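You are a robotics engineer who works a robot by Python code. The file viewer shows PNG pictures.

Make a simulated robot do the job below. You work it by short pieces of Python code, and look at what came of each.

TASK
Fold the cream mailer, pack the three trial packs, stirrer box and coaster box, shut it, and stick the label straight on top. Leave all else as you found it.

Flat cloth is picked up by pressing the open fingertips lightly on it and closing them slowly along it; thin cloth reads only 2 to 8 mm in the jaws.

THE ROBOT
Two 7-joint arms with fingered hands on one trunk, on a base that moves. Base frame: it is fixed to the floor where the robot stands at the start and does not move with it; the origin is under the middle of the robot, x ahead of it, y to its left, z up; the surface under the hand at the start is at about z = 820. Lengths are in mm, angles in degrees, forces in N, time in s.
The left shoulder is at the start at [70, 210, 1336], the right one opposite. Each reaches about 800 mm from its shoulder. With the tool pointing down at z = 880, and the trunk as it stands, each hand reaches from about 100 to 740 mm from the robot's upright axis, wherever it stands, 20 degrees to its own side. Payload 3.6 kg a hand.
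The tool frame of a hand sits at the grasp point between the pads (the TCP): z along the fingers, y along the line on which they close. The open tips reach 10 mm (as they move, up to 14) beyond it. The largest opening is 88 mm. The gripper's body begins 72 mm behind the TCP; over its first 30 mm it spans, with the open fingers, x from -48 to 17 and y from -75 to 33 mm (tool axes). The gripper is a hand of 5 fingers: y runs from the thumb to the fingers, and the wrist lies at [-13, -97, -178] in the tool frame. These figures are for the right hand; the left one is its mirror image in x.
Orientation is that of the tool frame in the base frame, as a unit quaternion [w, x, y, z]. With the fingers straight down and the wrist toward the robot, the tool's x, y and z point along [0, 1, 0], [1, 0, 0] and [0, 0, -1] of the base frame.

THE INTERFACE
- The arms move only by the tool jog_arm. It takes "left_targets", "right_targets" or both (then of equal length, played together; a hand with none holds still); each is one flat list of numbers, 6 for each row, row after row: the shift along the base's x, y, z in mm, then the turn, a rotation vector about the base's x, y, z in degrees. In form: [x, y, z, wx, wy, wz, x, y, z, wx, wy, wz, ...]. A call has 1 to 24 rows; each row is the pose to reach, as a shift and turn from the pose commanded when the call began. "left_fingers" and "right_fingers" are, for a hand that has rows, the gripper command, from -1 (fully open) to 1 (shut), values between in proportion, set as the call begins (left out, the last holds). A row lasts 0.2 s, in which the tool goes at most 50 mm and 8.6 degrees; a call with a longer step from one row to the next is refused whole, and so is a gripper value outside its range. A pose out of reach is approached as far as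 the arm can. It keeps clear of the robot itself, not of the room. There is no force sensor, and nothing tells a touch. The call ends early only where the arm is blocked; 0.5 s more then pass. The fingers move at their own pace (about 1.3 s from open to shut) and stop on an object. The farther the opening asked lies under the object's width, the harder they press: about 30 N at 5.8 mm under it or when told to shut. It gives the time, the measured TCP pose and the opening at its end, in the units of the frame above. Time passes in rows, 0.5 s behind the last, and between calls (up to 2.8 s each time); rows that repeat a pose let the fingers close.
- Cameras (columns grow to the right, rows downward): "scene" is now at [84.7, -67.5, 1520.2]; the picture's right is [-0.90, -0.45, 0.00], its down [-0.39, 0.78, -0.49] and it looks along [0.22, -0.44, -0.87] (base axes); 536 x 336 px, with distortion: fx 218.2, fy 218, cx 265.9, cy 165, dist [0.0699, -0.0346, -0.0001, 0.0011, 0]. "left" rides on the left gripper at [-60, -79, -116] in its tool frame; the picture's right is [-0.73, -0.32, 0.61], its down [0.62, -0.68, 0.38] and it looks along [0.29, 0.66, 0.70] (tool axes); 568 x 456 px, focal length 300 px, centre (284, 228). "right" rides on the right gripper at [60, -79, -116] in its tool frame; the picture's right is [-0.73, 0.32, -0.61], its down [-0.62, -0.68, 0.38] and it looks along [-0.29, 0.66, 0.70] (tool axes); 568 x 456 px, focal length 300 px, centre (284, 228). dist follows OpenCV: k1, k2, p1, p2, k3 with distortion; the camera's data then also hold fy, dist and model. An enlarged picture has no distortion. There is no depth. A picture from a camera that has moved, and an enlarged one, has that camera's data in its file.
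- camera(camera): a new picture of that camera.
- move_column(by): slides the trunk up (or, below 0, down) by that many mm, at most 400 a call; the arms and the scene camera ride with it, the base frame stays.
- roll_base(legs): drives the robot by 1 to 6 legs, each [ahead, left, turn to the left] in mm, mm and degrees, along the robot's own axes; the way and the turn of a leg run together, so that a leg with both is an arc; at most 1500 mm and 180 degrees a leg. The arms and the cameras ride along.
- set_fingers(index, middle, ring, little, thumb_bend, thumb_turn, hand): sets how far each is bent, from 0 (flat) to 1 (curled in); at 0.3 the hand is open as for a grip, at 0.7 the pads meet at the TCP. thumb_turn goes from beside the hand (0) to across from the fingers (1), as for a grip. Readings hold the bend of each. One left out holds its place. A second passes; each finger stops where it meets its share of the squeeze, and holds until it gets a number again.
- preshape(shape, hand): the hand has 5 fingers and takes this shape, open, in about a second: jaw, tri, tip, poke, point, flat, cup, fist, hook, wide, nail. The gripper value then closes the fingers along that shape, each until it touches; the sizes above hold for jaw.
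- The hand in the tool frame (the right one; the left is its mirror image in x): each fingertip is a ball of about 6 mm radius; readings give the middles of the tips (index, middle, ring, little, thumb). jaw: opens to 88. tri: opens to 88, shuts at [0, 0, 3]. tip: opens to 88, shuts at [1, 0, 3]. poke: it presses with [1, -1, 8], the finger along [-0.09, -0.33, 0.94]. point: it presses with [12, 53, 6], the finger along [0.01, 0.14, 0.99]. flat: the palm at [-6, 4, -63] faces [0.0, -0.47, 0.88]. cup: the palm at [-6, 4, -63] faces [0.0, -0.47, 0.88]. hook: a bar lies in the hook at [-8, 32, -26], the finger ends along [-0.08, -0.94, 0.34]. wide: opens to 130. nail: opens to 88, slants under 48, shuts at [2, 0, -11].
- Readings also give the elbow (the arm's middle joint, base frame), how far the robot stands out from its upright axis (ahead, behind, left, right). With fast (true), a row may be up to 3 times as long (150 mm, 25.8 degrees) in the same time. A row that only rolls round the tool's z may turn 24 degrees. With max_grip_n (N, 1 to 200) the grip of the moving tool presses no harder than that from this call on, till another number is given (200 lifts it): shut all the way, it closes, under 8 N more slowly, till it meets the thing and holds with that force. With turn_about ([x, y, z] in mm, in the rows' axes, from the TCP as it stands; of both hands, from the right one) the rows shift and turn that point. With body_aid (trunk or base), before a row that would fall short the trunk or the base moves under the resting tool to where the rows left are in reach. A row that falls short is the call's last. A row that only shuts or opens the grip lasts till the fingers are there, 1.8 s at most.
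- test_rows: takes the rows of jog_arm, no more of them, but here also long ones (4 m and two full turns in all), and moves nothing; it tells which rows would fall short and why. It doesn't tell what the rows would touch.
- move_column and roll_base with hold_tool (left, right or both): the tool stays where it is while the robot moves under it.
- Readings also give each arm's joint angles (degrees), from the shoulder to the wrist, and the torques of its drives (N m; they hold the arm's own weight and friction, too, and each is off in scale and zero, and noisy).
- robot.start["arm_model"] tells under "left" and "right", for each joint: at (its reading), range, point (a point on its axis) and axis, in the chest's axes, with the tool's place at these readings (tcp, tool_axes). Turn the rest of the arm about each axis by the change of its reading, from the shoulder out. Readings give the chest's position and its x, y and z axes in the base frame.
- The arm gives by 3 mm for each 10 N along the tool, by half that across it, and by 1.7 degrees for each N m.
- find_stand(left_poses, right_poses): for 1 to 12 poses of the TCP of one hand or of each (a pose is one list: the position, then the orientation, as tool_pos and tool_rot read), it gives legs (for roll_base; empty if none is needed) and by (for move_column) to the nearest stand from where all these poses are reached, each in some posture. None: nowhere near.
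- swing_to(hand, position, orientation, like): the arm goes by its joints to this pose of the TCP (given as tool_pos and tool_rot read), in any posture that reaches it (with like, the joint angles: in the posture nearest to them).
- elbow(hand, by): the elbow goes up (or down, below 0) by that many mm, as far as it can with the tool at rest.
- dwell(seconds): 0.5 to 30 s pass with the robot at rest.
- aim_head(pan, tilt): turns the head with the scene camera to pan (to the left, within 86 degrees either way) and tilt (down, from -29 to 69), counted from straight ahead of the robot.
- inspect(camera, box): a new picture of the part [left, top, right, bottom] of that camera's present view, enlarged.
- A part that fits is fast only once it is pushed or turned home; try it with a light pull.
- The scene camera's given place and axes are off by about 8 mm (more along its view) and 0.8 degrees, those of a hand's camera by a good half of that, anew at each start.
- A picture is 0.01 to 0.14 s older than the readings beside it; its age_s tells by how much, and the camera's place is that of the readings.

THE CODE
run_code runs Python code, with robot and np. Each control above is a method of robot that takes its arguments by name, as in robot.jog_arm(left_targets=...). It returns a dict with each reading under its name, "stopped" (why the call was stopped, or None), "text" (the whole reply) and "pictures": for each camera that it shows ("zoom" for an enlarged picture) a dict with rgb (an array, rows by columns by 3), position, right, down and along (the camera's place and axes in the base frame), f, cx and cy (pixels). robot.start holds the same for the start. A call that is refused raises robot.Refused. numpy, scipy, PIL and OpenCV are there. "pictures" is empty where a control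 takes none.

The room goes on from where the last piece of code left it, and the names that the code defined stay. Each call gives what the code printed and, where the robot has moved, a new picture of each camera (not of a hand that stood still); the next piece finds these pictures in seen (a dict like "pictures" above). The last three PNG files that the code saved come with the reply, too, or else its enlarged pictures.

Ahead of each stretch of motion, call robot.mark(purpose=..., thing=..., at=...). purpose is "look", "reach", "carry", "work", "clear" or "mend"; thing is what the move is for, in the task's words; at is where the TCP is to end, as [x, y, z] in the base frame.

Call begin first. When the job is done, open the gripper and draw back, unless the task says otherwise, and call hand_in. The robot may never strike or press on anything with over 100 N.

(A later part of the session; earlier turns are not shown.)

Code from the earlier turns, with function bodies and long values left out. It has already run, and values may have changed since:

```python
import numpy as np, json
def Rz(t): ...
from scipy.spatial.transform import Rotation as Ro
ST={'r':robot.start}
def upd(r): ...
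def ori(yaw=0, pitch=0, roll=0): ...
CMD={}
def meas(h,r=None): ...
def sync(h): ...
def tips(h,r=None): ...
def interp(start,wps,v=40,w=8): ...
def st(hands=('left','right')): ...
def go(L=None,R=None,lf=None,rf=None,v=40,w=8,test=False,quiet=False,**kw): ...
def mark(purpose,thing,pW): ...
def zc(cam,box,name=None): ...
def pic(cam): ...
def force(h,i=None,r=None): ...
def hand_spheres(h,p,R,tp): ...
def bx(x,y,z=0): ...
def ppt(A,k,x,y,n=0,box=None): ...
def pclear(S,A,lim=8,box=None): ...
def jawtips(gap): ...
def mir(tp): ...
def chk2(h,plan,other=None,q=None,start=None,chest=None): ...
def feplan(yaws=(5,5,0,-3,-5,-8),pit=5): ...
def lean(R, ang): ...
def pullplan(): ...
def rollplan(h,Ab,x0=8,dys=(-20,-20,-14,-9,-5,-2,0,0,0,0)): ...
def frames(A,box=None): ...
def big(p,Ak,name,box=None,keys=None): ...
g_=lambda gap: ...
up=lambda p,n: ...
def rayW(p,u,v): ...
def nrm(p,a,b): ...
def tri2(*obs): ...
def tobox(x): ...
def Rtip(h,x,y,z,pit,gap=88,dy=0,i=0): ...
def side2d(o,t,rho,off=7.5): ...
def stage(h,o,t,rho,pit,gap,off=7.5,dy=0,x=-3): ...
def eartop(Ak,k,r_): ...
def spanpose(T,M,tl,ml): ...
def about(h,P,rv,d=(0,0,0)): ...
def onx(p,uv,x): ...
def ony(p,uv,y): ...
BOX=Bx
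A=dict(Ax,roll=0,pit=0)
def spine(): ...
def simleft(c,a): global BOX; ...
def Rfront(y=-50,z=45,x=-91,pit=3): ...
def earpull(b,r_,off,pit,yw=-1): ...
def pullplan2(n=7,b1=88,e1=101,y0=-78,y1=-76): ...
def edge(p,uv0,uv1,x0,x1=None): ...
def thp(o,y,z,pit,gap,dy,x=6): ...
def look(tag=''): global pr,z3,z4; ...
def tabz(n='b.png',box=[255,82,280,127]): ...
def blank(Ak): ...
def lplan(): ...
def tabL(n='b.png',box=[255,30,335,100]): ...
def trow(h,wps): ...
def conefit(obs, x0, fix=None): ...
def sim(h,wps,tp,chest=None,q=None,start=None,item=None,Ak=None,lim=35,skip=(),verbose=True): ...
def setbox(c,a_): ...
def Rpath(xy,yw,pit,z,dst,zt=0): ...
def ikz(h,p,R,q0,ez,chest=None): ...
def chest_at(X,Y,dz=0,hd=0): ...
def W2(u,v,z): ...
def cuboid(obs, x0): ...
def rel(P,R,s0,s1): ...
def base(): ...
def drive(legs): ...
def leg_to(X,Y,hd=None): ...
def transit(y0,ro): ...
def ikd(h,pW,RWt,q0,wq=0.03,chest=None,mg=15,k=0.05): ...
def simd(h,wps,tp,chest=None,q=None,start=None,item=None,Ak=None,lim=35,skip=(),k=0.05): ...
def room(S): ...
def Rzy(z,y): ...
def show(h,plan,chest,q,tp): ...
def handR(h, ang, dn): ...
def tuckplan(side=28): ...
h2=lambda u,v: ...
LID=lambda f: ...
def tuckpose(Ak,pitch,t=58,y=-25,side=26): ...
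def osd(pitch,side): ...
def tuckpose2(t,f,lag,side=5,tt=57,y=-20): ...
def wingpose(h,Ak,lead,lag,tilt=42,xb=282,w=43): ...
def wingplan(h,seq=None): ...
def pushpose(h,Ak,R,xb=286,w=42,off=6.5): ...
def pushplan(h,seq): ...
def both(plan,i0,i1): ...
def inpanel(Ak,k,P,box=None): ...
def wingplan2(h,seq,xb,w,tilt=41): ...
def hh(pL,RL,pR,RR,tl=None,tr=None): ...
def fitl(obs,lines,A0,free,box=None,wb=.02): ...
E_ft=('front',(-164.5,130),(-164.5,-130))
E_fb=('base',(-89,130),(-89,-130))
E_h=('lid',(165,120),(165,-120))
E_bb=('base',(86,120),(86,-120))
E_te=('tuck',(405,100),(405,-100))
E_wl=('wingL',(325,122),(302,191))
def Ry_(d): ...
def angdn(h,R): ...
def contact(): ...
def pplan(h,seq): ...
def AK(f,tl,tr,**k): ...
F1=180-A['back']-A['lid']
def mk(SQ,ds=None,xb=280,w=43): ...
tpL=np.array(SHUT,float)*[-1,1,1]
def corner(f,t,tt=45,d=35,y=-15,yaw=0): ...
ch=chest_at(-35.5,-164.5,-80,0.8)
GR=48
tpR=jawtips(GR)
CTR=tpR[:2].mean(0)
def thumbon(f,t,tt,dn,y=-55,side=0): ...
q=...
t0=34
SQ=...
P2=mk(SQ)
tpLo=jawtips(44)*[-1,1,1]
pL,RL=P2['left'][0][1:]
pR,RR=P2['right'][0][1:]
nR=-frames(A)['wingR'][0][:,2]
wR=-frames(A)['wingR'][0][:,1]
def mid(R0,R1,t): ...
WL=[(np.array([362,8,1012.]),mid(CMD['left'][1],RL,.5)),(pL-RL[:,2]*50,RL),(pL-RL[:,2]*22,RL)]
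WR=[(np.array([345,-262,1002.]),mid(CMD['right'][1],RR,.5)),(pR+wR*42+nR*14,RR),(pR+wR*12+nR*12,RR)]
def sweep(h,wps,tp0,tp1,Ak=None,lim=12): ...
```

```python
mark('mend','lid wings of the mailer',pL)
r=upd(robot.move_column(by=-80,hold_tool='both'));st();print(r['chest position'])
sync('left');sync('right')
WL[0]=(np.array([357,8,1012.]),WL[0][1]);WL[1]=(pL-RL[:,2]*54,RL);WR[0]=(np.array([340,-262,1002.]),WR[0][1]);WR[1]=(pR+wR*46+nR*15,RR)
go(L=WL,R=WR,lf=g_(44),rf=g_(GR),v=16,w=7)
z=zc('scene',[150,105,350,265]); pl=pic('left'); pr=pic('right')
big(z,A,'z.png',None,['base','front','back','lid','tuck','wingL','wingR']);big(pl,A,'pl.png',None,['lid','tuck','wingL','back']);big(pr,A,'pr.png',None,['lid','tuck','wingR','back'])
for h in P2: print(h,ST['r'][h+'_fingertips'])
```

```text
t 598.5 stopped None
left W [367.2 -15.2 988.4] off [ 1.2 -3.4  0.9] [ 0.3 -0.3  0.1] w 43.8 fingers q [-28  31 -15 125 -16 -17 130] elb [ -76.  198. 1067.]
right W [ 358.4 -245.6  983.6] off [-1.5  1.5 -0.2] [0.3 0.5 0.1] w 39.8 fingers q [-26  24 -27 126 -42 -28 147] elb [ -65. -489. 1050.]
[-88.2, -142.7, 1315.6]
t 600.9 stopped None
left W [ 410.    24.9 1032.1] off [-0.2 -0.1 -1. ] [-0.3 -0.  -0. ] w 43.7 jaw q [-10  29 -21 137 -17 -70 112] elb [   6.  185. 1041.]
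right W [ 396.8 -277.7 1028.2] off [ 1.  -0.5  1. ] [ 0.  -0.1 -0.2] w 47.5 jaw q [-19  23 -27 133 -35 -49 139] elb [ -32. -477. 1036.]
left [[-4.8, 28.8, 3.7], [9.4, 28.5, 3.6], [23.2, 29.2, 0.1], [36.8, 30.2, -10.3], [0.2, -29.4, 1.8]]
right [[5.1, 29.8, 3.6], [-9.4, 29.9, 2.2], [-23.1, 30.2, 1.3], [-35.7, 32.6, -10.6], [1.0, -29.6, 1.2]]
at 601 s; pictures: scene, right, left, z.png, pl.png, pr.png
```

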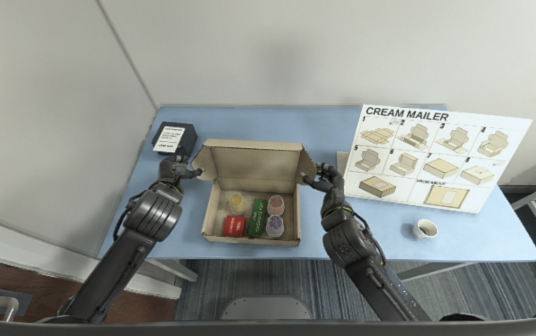

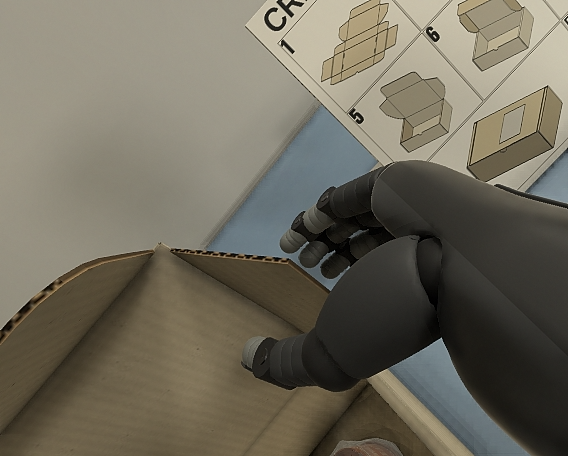

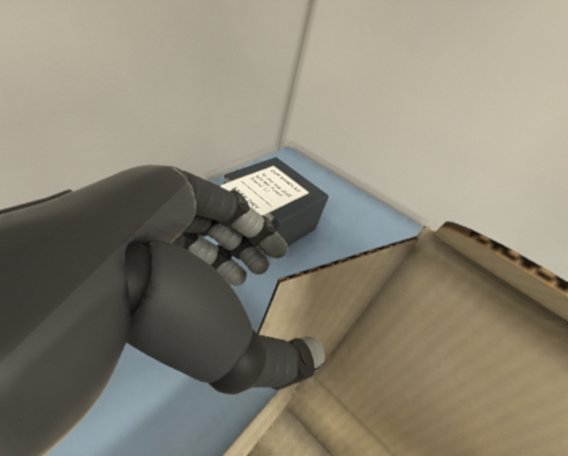

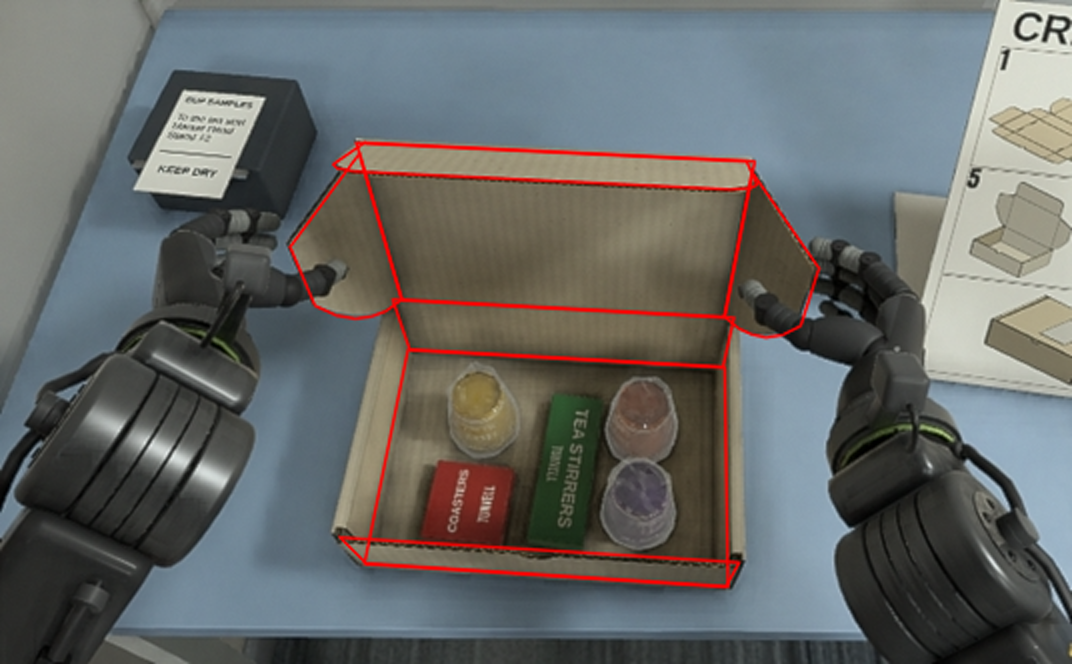

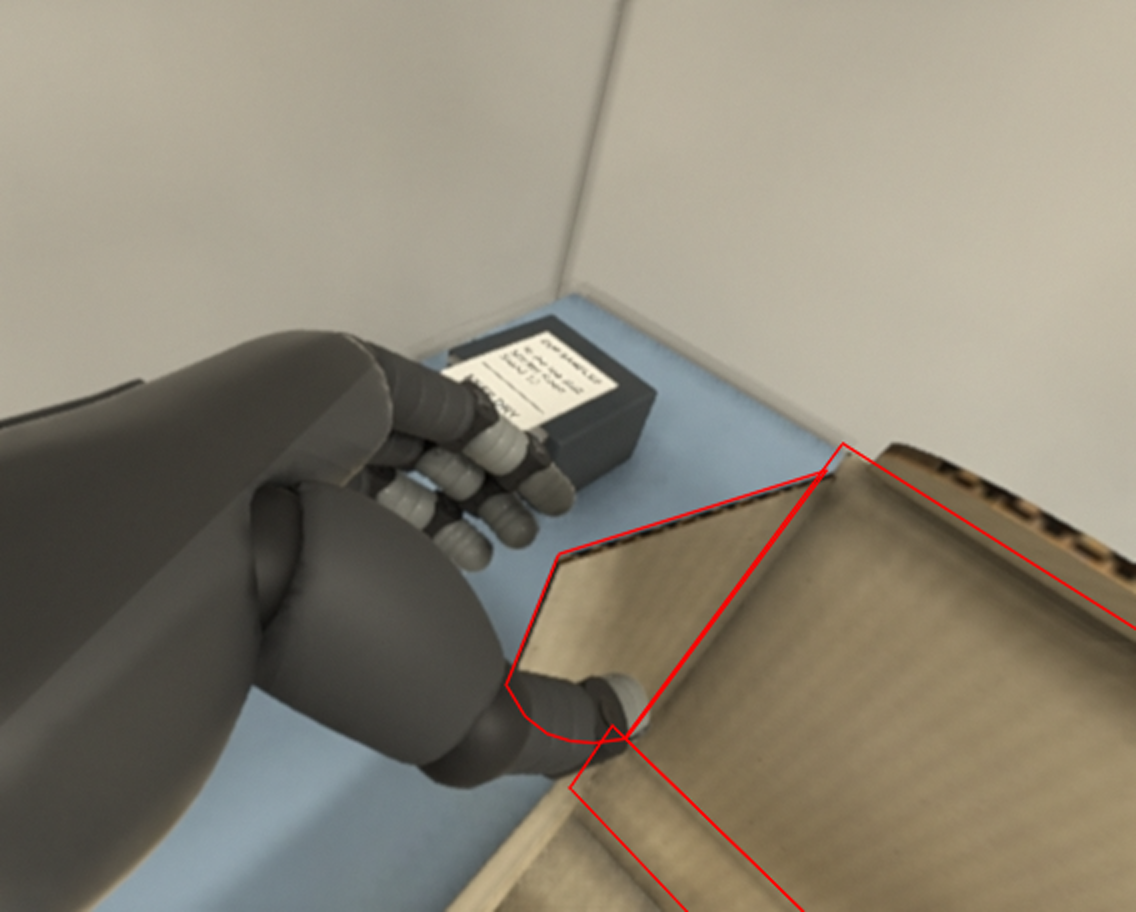

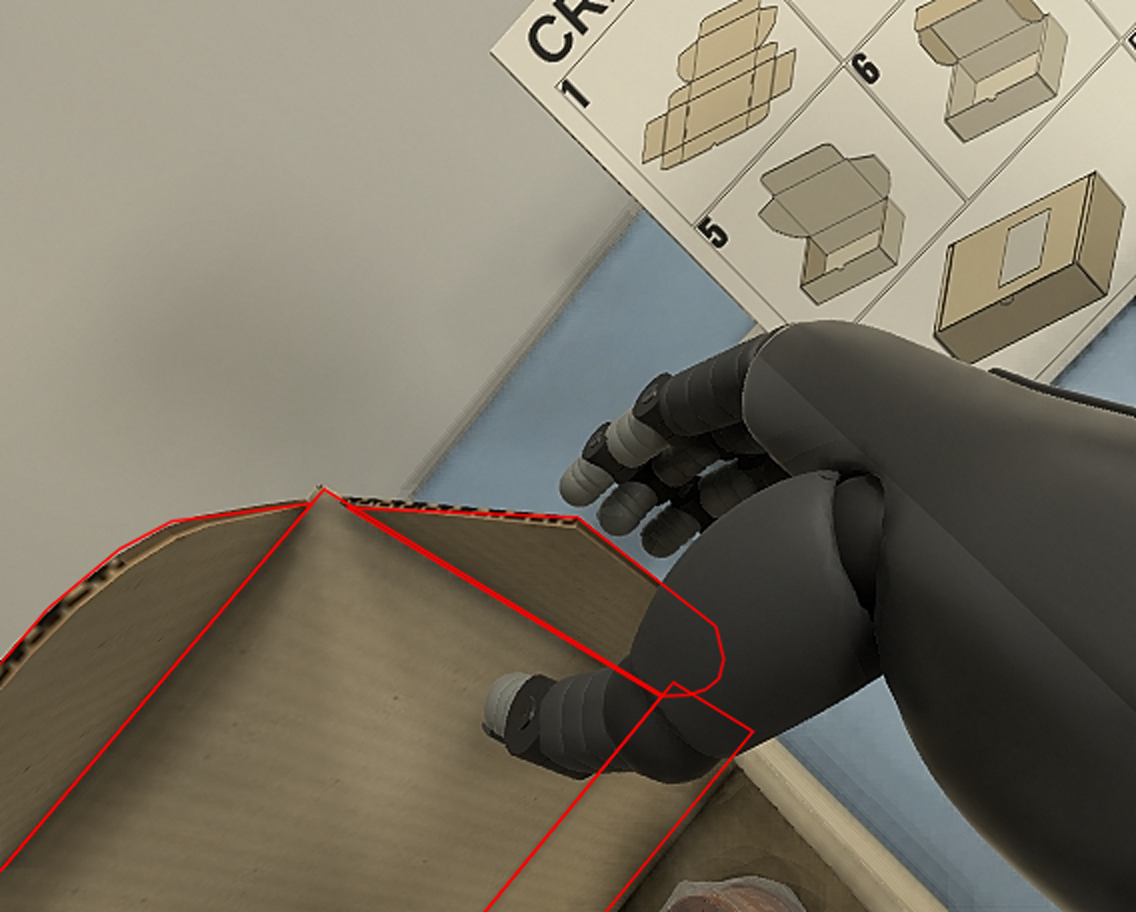

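```python
P2=mk(SQ,ds=[0,0.5,1,2,3,3,3,3])
OFF={'left':np.array([0,-1.,0.5]),'right':np.array([-1,0,-0.5])}
mark('reach','left lid wing',pL)
b=both(P2,0,1);go(L=[b['L'][0]],R=[b['R'][0]],v=9,quiet=True)
go(L=[b['L'][0]],lf=1,max_grip_n=30)
print(ST['r']['left_fingertips'])
mark('work','lid and wings of the mailer',P2['left'][4][1])
go(**both(P2,1,5),v=9,w=5)
def look3(Ak,keys=('base','front','back','lid','tuck','wingL','wingR'),box=[140,90,370,270]):
    global z,pl,pr
    z=zc('scene',box); pl=pic('left'); pr=pic('right')
    big(z,Ak,'z.png',None,keys);big(pl,Ak,'pl.png',None,['lid','tuck','wingL','back','front']);big(pr,Ak,'pr.png',None,['lid','tuck','wingR','back','front'])
    for h in ('left','right'): print(h,force(h)[0],ST['r'][h+'_fingertips'])
look3(P2['left'][4][0])
```

```text
t 604.5 stopped None
left W [ 424.3   12.1 1018.6] off [-0.2 -2.  -1.6] [-0.1 -0.  -0.1] w 0.0 jaw q [ -8  26 -23 133 -19 -69 112] elb [  17.  176. 1038.]
right W [ 398.2 -261.5 1025.8] off [ 0.  -0.9 -0.7] [-0.  -0.2 -0.1] w 47.5 jaw q [-18  20 -29 131 -37 -49 138] elb [ -30. -464. 1029.]
[[-4.8, 4.9, 2.8], [7.4, 6.2, 1.0], [24.3, 4.8, 0.4], [35.4, 3.3, -9.8], [-1.1, -3.3, 2.5]]
t 607.0 stopped None
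left W [ 387.3  -10.1 1006.6] off [-0.4  3.4  2.8] [ 0.7 -0.5  0.5] w 0.0 jaw q [-18  11 -29 131 -47 -70 133] elb [ -38.   89. 1020.]
right W [ 351.6 -230.4 1014.2] off [-2.9 -1.6 -0.4] [-0.3 -0.2 -0.3] w 47.1 jaw q [-25  21 -32 132 -42 -41 141] elb [ -63. -466. 1042.]
left [-10.2  -8.3  -4.6] [[-4.8, 4.9, 2.8], [12.5, 6.4, 2.5], [22.2, 6.3, 1.2], [35.4, 3.3, -9.8], [-1.5, -4.8, 2.1]]
right [-1.2  1.6  2.4] [[5.1, 29.8, 3.6], [-8.9, 29.4, 3.5], [-23.3, 30.3, -0.1], [-35.7, 32.6, -10.6], [1.0, -29.6, 1.2]]
at 607 s; pictures: scene, right, left, z.png, pl.png, pr.png
```

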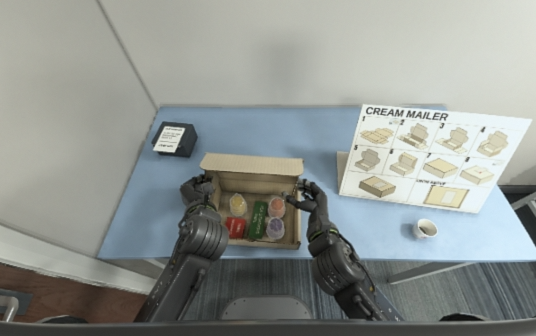

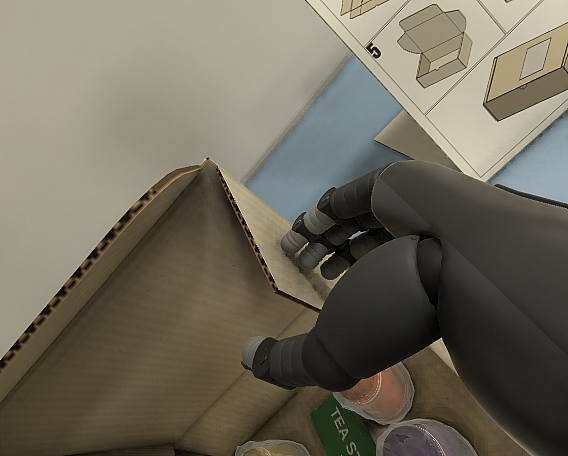

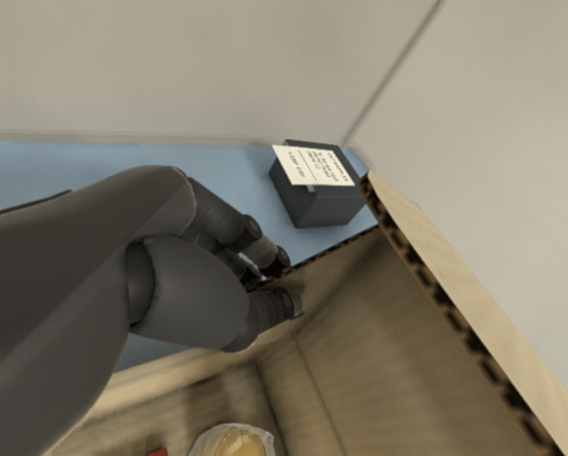

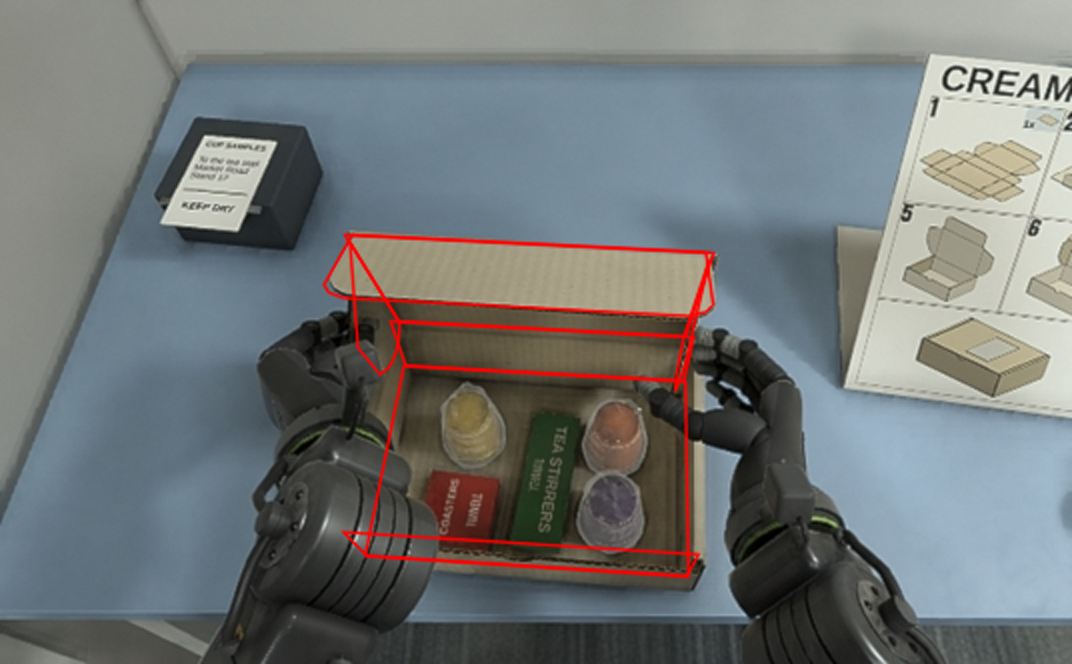

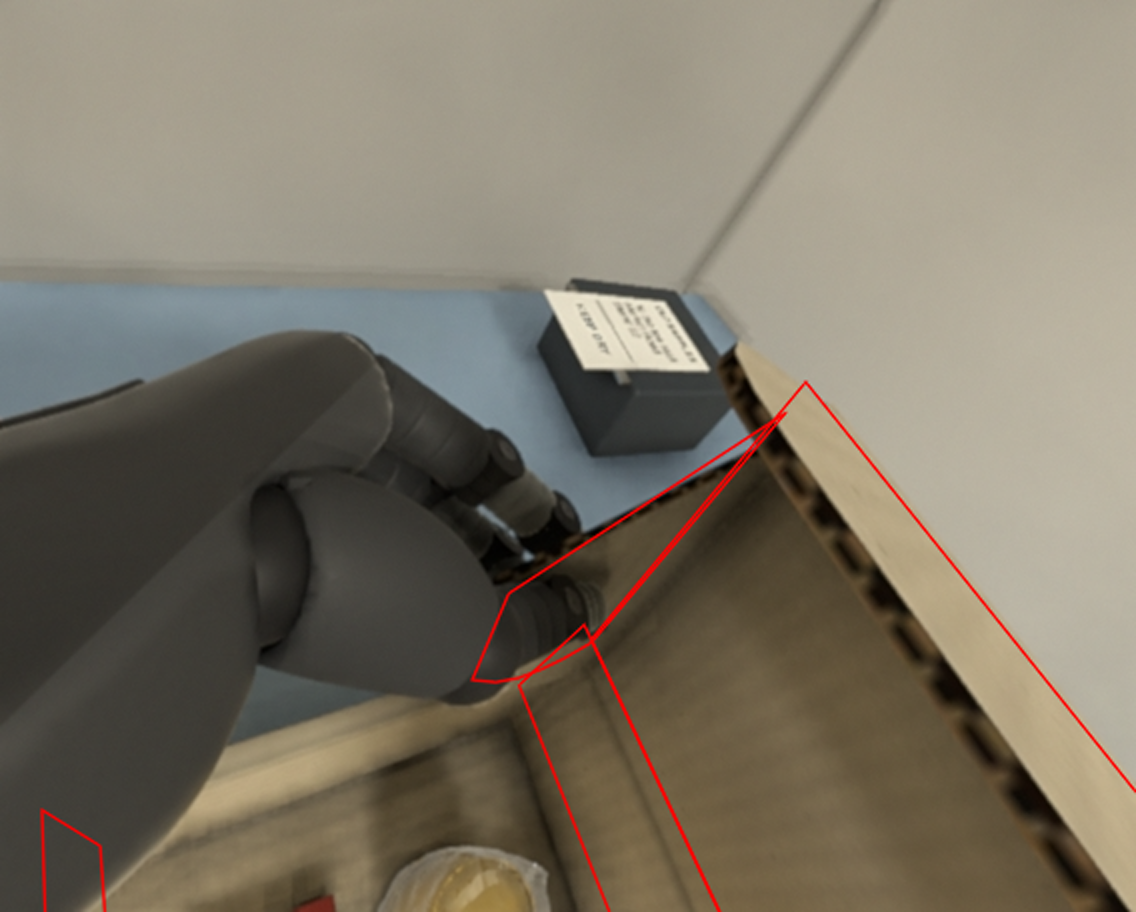

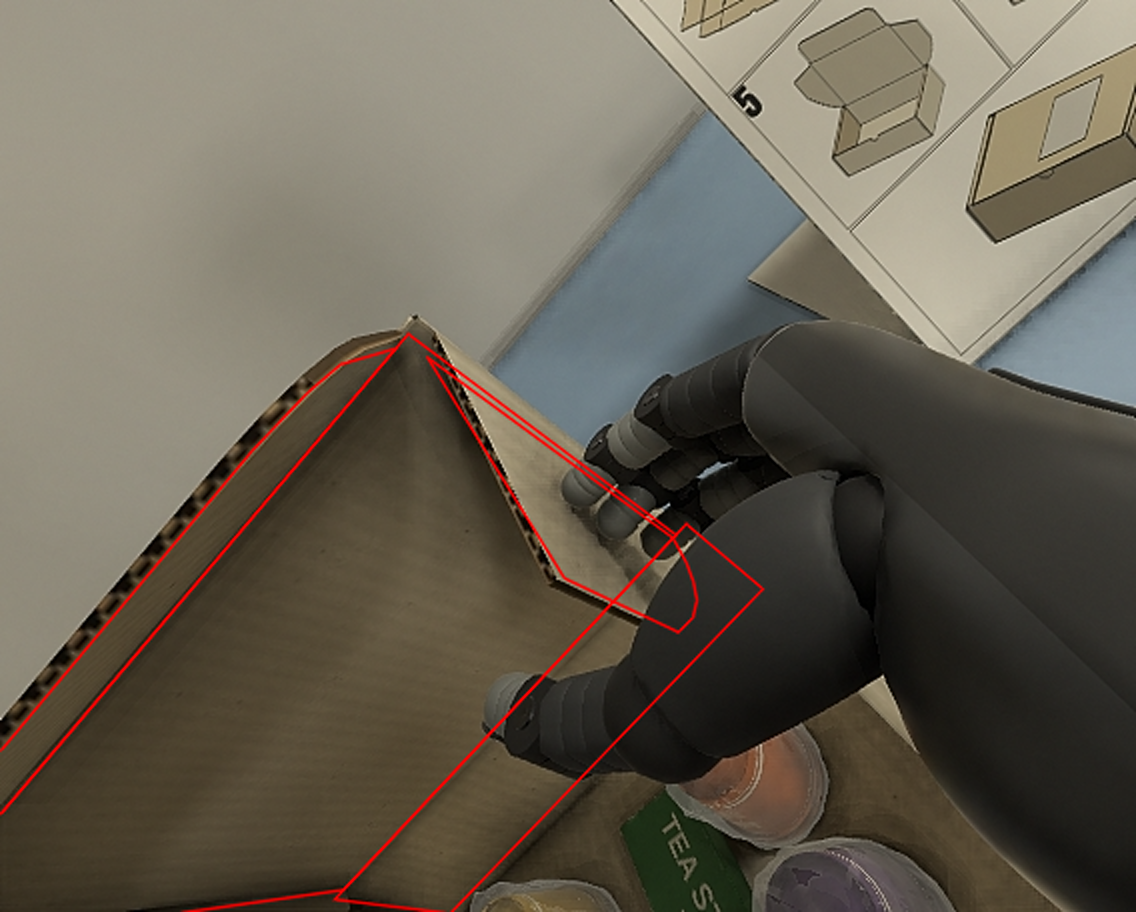

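```python
up(z,'z.png'); up(pl,'pl.png'); up(pr,'pr.png')
```

```text
at 607 s; pictures: z.png, pl.png, pr.png
```

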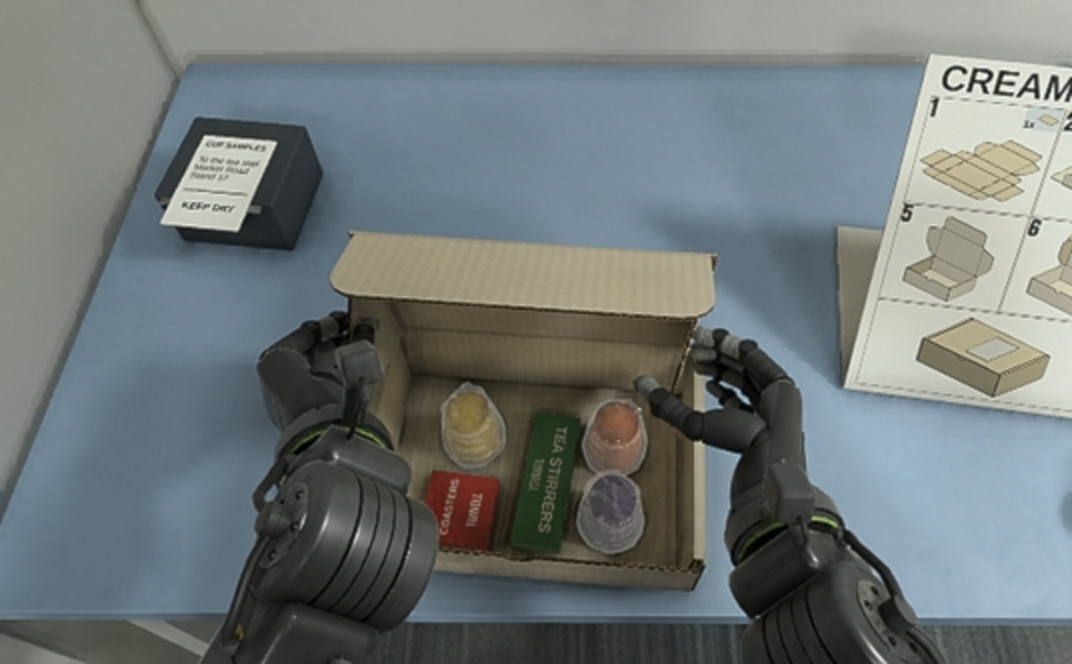

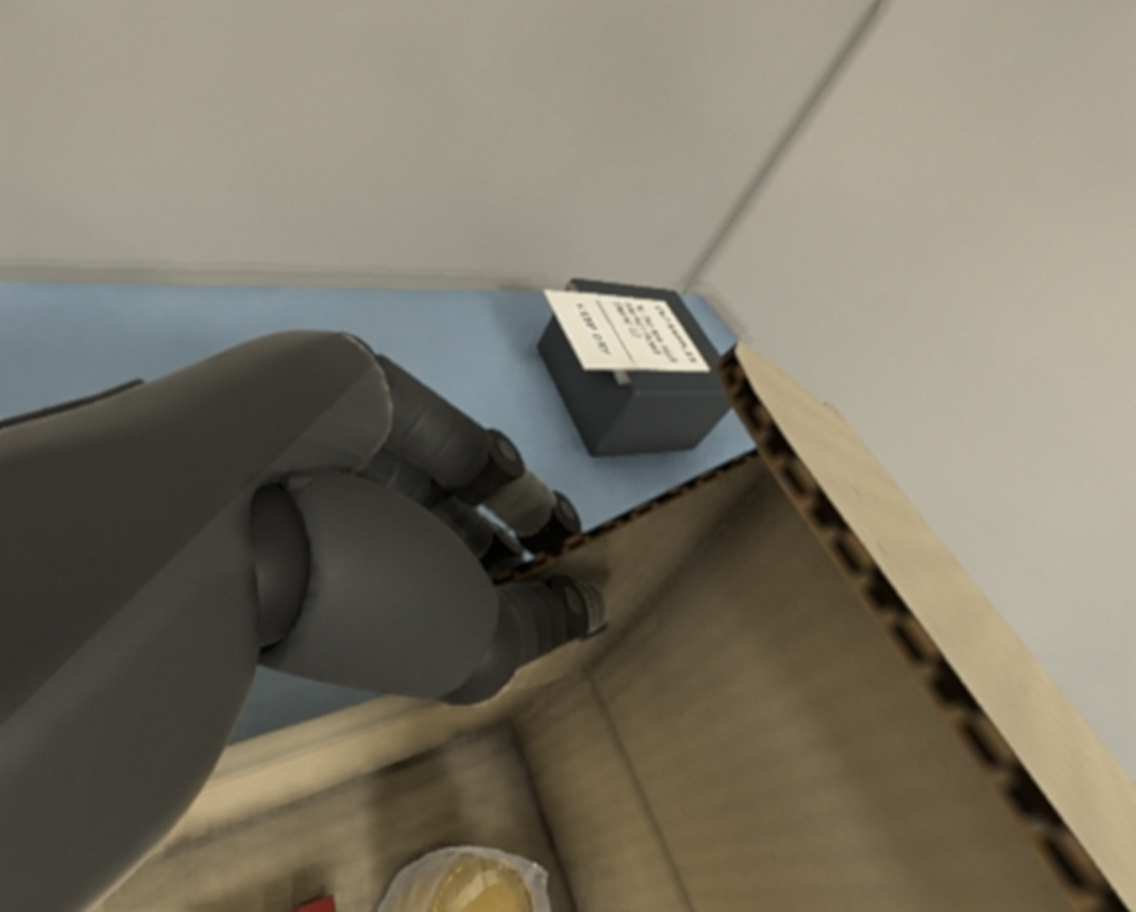

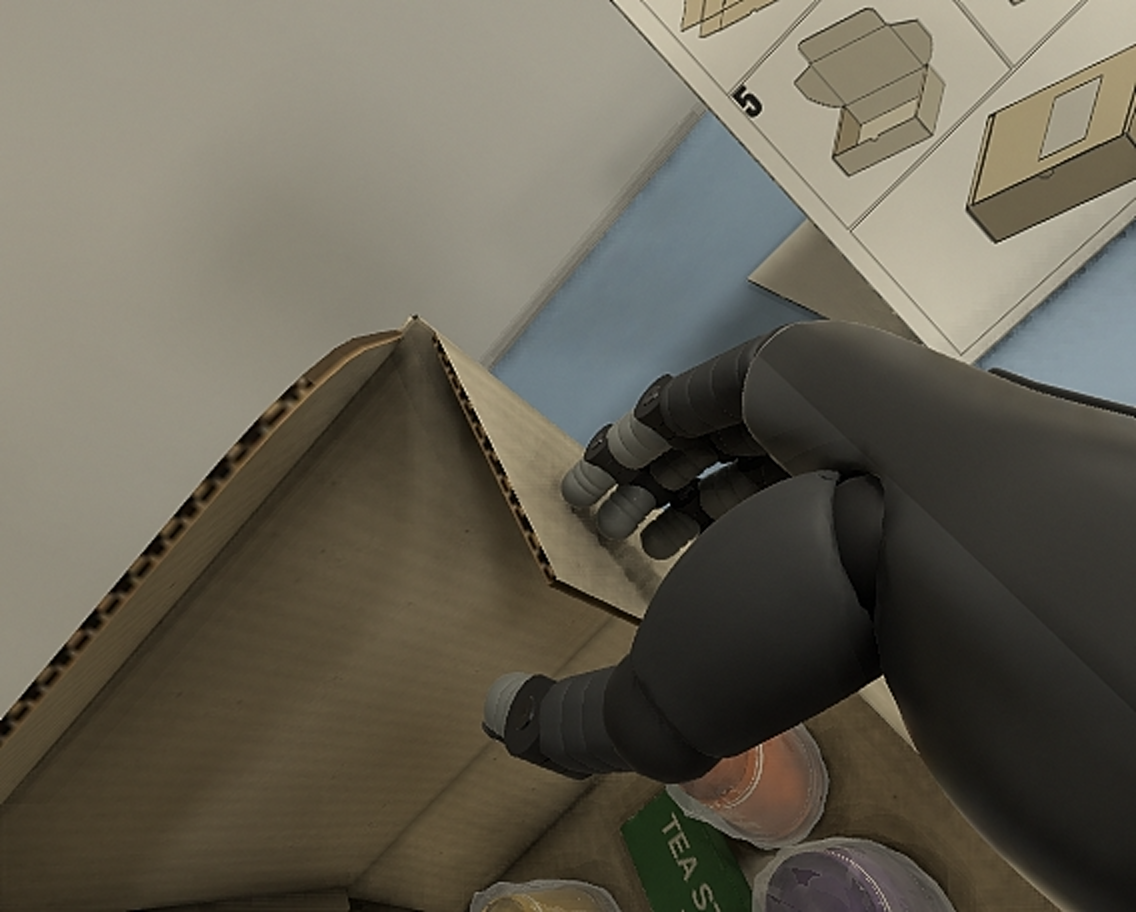

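```python
obs=[(z,'lid',(333,122),h2(351,232)),(z,'lid',(333,-122),h2(718,255)),(z,'front',(-164.5,-130),h2(702,566)),(z,'base',(-89,-133),h2(693,589)),(z,'front',(-164.5,0),h2(526,556)),(z,'base',(86,124),h2(412,374)),(z,'lid',(165,120),h2(404,327)),
(pl,'lid',(333,122),h2(835,405)),(pl,'lid',(165,121.5),h2(584,668)),(pl,'base',(86,124),h2(512,722)),
(pr,'lid',(333,-122),h2(415,318)),(pr,'wingR',(302,-191),h2(551,582)),(pr,'wingR',(325,-122),h2(436,337)),(pr,'lid',(165,121.5),h2(346,888))]
lines=[(z,*E_ft,h2(445,550)),(z,*E_ft,h2(660,565)),(z,*E_fb,h2(440,571)),(z,*E_fb,h2(660,587)),(z,*E_te,h2(400,299)),(z,*E_te,h2(660,315)),(z,*E_h,h2(660,343)),(z,*E_bb,h2(620,389)),
(pl,*E_wl,h2(750,455)),(pl,*E_wl,h2(505,577)),(pl,*E_h,h2(680,885)),(pr,*E_h,h2(590,650)),(pr,'wingR',(302,-191),(240,-191),h2(635,620))]
Ak=P2['left'][4][0]
A1,B1=fitl(obs,lines,Ak,['lid','wingL','wingR','back','tuck'])
A2,B2=fitl(obs,lines,Ak,['lid','wingL','wingR','back','tuck','pit','roll','dz'])
for h,k in (('left','wingL'),('right','wingR')):
    print(h,np.array([inpanel(A1,k,t,B1) for t in tips(h)]).round(1).tolist(),inpanel(A1,k,meas(h)[0]+meas(h)[1]@[0,0,2.5],B1).round(1))
```

```text
fit {'lid': 11.5, 'wingL': 92.5, 'wingR': 106.0, 'back': 86.9, 'tuck': 59.4} [ 348.6 -130.8] -3.7 res [1.6 1.5 1.2 1.7 2.  3.2 2.  1.4 3.6 4.9 0.5 0.8 0.7 3.4] [-0.9 -0.4  0.9  1.2  0.1 -0.1  0.7 -1.4 -0.7  0.2 -2.  -1.4  0.1]
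fit {'lid': 11.5, 'wingL': 92.5, 'wingR': 106.0, 'back': 86.9, 'tuck': 59.2, 'pit': -0.1, 'roll': -0.0, 'dz': 2.0} [ 348.6 -130.9] -3.7 res [1.5 1.6 1.3 1.7 2.  3.1 2.  1.2 3.6 4.9 0.4 0.7 0.6 3.1] [-0.8 -0.3  0.9  1.2  0.1 -0.1  0.7 -1.5 -0.6  0.1 -2.  -1.5  0.1]
left [[280.0, 160.0, -7.5], [266.3, 170.6, -8.4], [259.4, 177.5, -8.2], [256.0, 194.6, -7.9], [279.8, 164.5, 1.7]] [277.4 164.2  -2.7]
right [[282.7, -161.5, -5.6], [270.4, -168.1, -7.4], [258.4, -174.9, -12.9], [249.8, -182.1, -24.8], [300.2, -213.4, 18.0]] [ 288.7 -188.9    5.9]
at 607 s; pictures: none, as the robot has not moved
```

```python
A.update(A1);BOX.update(B1);A['dz']=1.6
def mk2(SQ):
    P={'left':[],'right':[]}
    for f,tl,tr,ld,lg,ti,an,dn,d in SQ:
        Ak=AK(f,tl,tr);p,R=wingpose('left',Ak,ld,lg,ti,CL[0]-d,CL[1]-123)
        P['left'].append((Ak,p+frames(Ak)['wingL'][0][:,2]*CL[2],R))
        R=handR('right',an,dn);P['right'].append((Ak,ppt(Ak,'wingR',*CR)-R@CTR,R))
    return P
CL=inpanel(A,'wingL',meas('left')[0]+meas('left')[1]@[0,0,2.5]);CTR=np.array(ST['r']['right_fingertips'])[:2].mean(0);CR=inpanel(A,'wingR',tips('right')[:2].mean(0) if isinstance(tips('right'),np.ndarray) else np.mean(tips('right')[:2],0))
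print(CL,CR)
SQ=[(78,101,102,-3,20,42,41,19,3.5),(70,102,101,-4,20,46,38,16,4),(58,101,100,-4,21,52,35,14,4),(47,97,96,-4,21,58,33,14,4)]
P2=mk2(SQ)
show('left',P2['left'],None,ST['r']['left_joint angles'],tpL);show('right',P2['right'],None,ST['r']['right_joint angles'],tpR)
OFF={'left':np.array([0,-2.,0]),'right':np.array([1.5,1,0])}
mark('work','lid and wings of the mailer',P2['left'][1][1])
go(**both(P2,0,2),v=8,w=5)
look3(P2['left'][1][0])
```

```text
[277.44423372 164.1518177   -2.72359002] [ 276.60869921 -164.79512772   -6.48536992]
[381. -16. 999.] [-20   6 -27 130 -49 -68 132] e0 wr [ 204.  -56. 1090.] elb [ -51.   69. 1019.] {} {'wingL': (-5, 'th_p')}
[369. -16. 989.] [-24   8 -28 128 -54 -61 140] e0 wr [ 185.  -55. 1067.] elb [ -72.   78. 1026.] {} {'wingL': (-6, 'th_p')}
[352. -14. 971.] [-29  12 -28 125 -64 -52 155] e0 wr [ 160.  -44. 1030.] elb [ -95.   99. 1038.] {} {'wingL': (-6, 'th_p')}
[340. -10. 951.] [-34   9 -23 119 -78 -39 167] e0 wr [143. -30. 992.] elb [-119.   88. 1048.] {} {'wingL': (-5, 'th_p'), 'outL': (7, 'li_t'), 'spL': (7, 'li_t'), 'inL': (8, 'li_t')}
[ 345. -233. 1010.] [-27  21 -31 132 -43 -39 143] e0 wr [ 157. -292. 1060.] elb [ -75. -469. 1047.] {} {'wingR': (0, 'ix_t')}
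[ 330. -234.  999.] [-32  21 -28 130 -50 -29 149] e0 wr [ 143. -303. 1038.] elb [ -97. -469. 1056.] {} {'wingR': (0, 'ix_t')}
[ 312. -235.  980.] [-38  17 -22 126 -58 -16 153] e0 wr [ 127. -313. 1012.] elb [-126. -450. 1066.] {} {'wingR': (0, 'ix_t')}
[ 299. -238.  960.] [-41  12 -17 122 -61  -6 154] e0 wr [ 117. -323.  991.] elb [-144. -428. 1072.] {} {'wingR': (0, 'ix_t')}
t 608.5 stopped None
left W [366.5 -17.5 989.3] off [-2.   0.4  0.4] [ 0.9 -0.6  0.4] w 0.2 jaw q [-23  11 -30 129 -56 -64 143] elb [ -68.   93. 1026.]
right W [ 328.8 -232.8  998.9] off [-2.8  0.2 -0.3] [-0.4 -0.  -0.4] w 48.0 jaw q [-32  21 -29 130 -52 -30 150] elb [ -96. -472. 1056.]
left [-6.3 -9.4 -5.7] [[-4.8, 4.9, 2.8], [10.8, 7.2, 3.5], [22.2, 6.3, 1.2], [35.4, 3.3, -9.8], [-1.5, -4.8, 2.1]]
right [2.1 2.9 1.6] [[5.1, 29.8, 3.6], [-9.9, 29.9, 2.5], [-23.3, 30.3, -0.1], [-35.7, 32.6, -10.6], [1.0, -29.6, 1.2]]
at 609 s; pictures: scene, right, left, z.png, pl.png, pr.png
```

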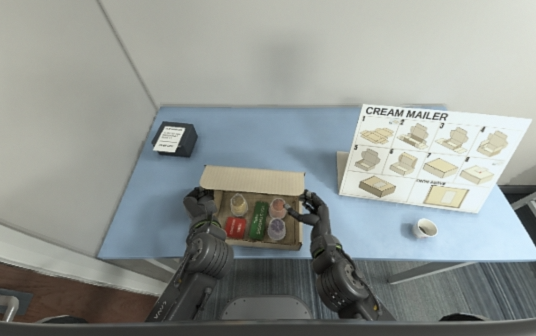

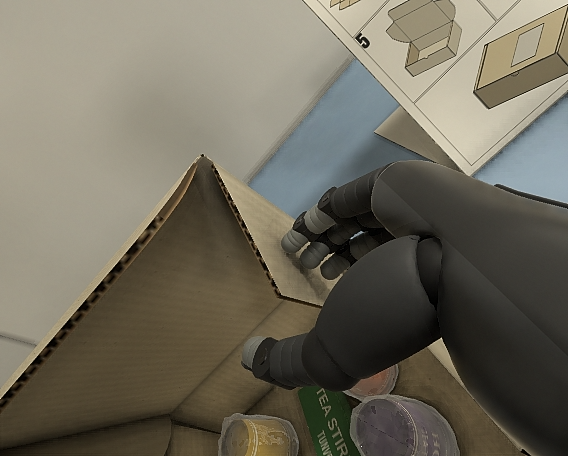

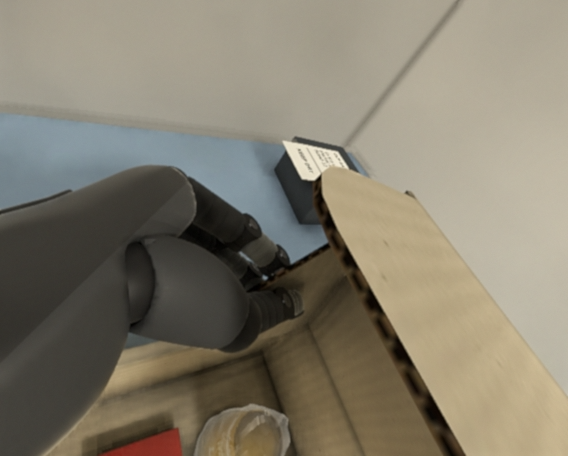

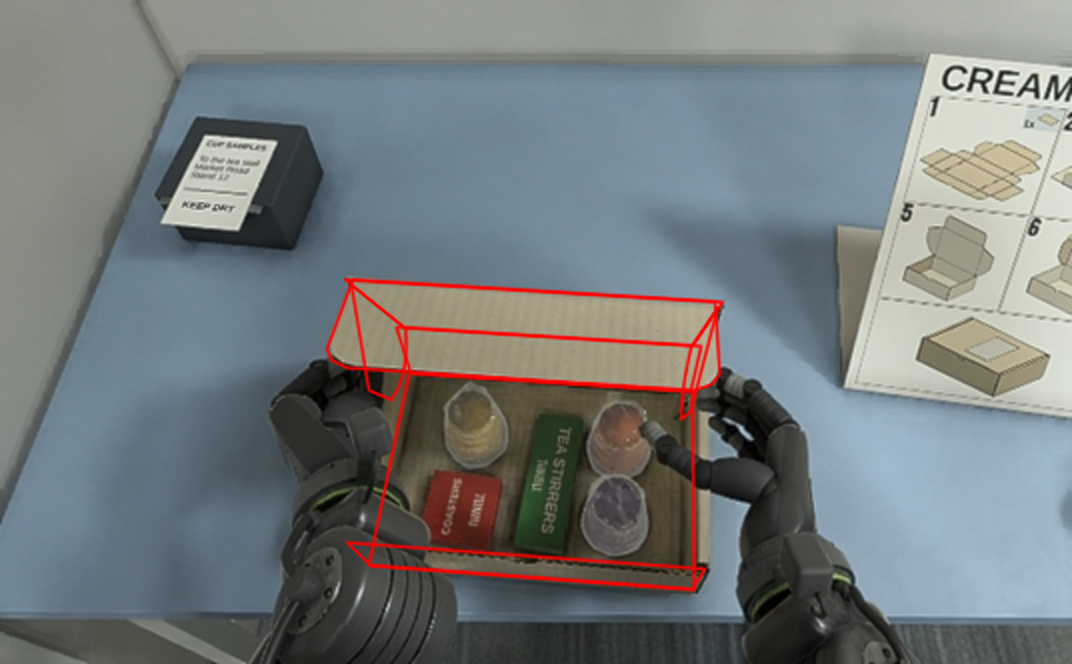

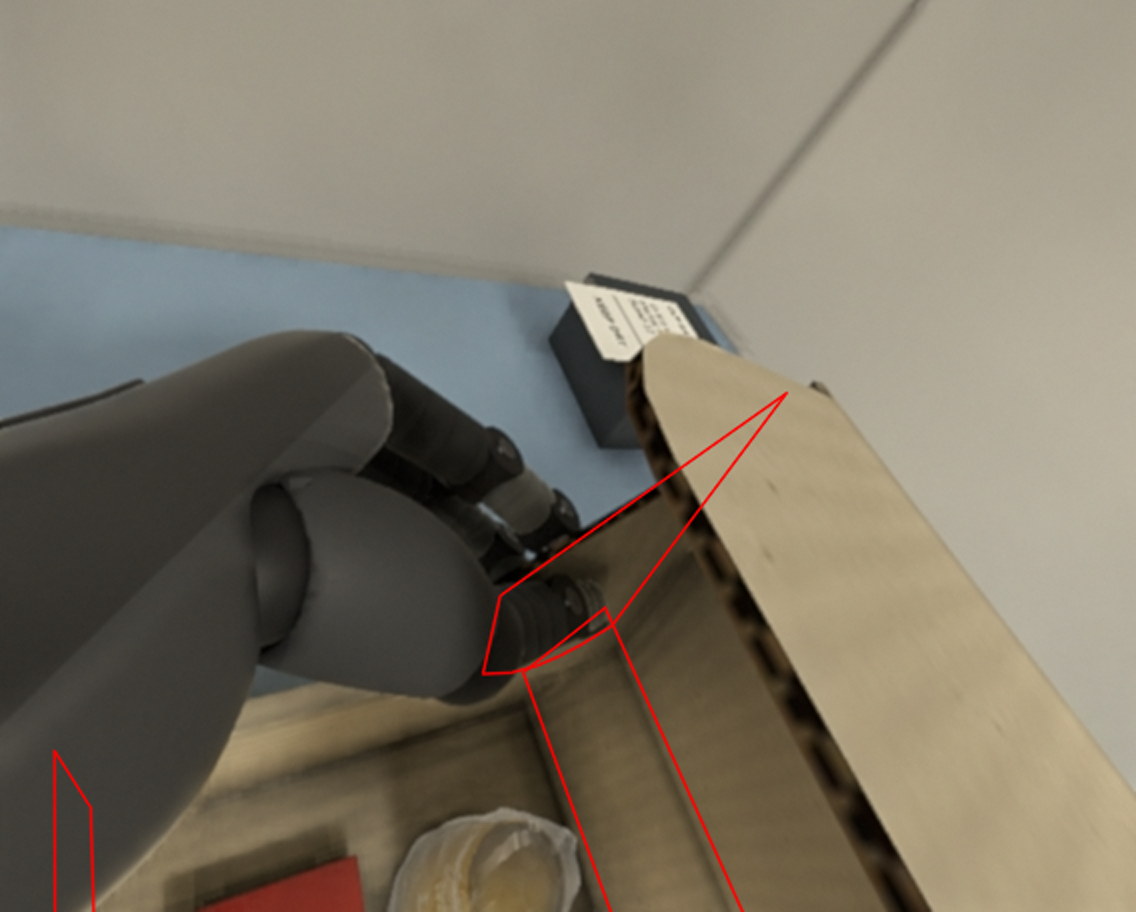

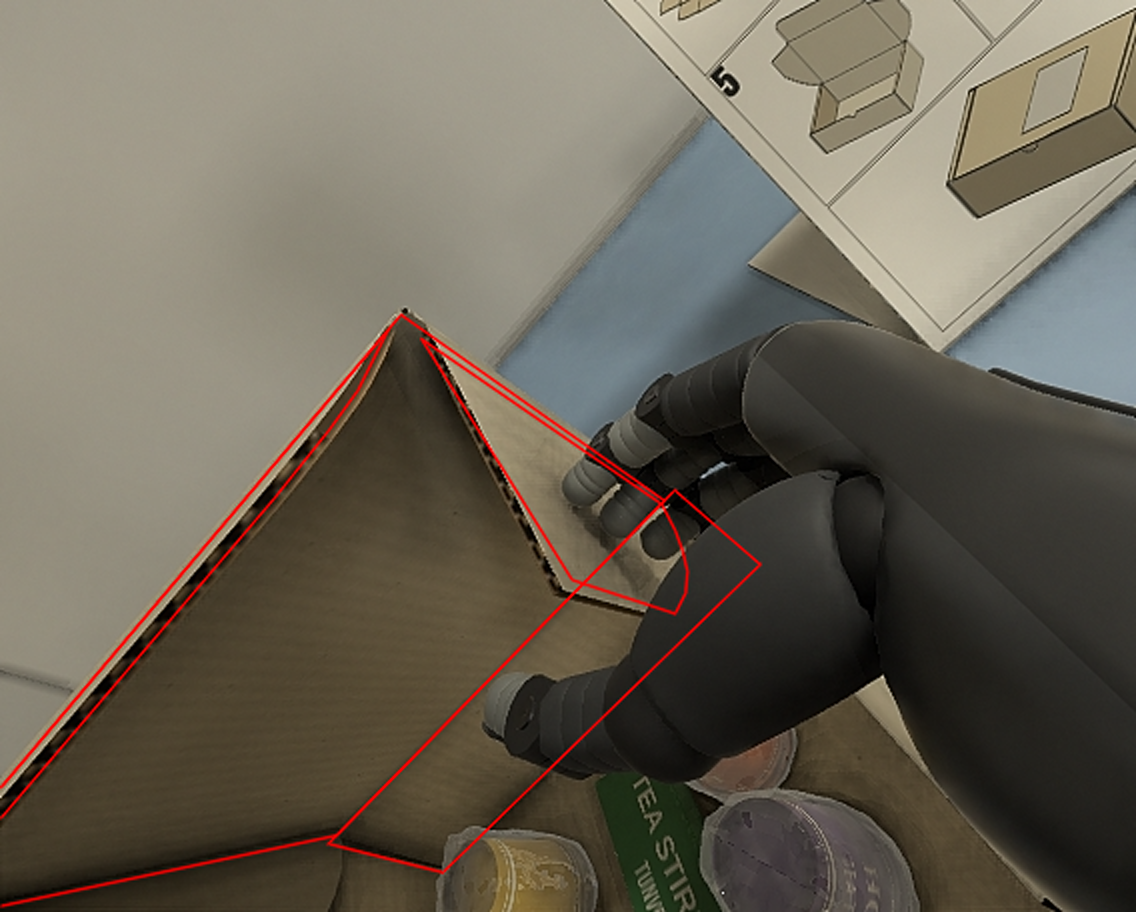

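```python
a_=zc('right',[100,360,260,456]);b_=zc('left',[200,270,360,400]);up(a_,'a.png');up(b_,'b.png')
obs=[(z,'lid',(333,122),h2(352,279)),(z,'lid',(333,-122),h2(723,303)),(z,'front',(-164.5,-130),h2(707,569)),(z,'base',(-89,-133),h2(697,591)),
(pl,'lid',(333,122),h2(818,386)),(pl,'lid',(165,121.5),h2(616,648)),(pl,'base',(86,124),h2(526,703)),
(pr,'lid',(333,-122),h2(405,311)),(pr,'wingR',(302,-191),h2(558,592)),(pr,'wingR',(325,-122),h2(427,333)),(pr,'lid',(165,121.5),h2(342,833))]
lines=[(pl,*E_wl,h2(655,492)),(pl,*E_wl,h2(505,574)),(pr,'wingR',(302,-191),(240,-191),h2(640,610))]
A1,B1=fitl(obs,lines,P2['left'][1][0],['lid','wingL','wingR','back'])
for h,k in (('left','wingL'),('right','wingR')):
    print(h,np.array([inpanel(A1,k,t,B1) for t in tips(h)]).round(1).tolist(),inpanel(A1,k,meas(h)[0]+meas(h)[1]@[0,0,2.5],B1).round(1))
```

```text
fit {'lid': 20.6, 'wingL': 96.1, 'wingR': 106.1, 'back': 88.8} [ 347.7 -135. ] -4.3 res [0.5 2.9 1.1 2.  1.6 4.6 5.2 1.4 0.8 1.9 0.8] [ 0.2 -0.1  0.7]
left [[275.4, 160.5, -5.8], [263.3, 170.5, -7.5], [256.9, 180.3, -7.1], [255.5, 197.6, -7.3], [275.7, 165.2, 3.3]] [273.2 165.   -1.1]
right [[280.5, -160.1, -3.8], [268.6, -168.6, -7.3], [258.4, -176.4, -12.1], [251.0, -184.1, -24.5], [304.8, -210.1, 17.8]] [ 290.1 -186.8    6.6]
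at 609 s; pictures: a.png, b.png
```

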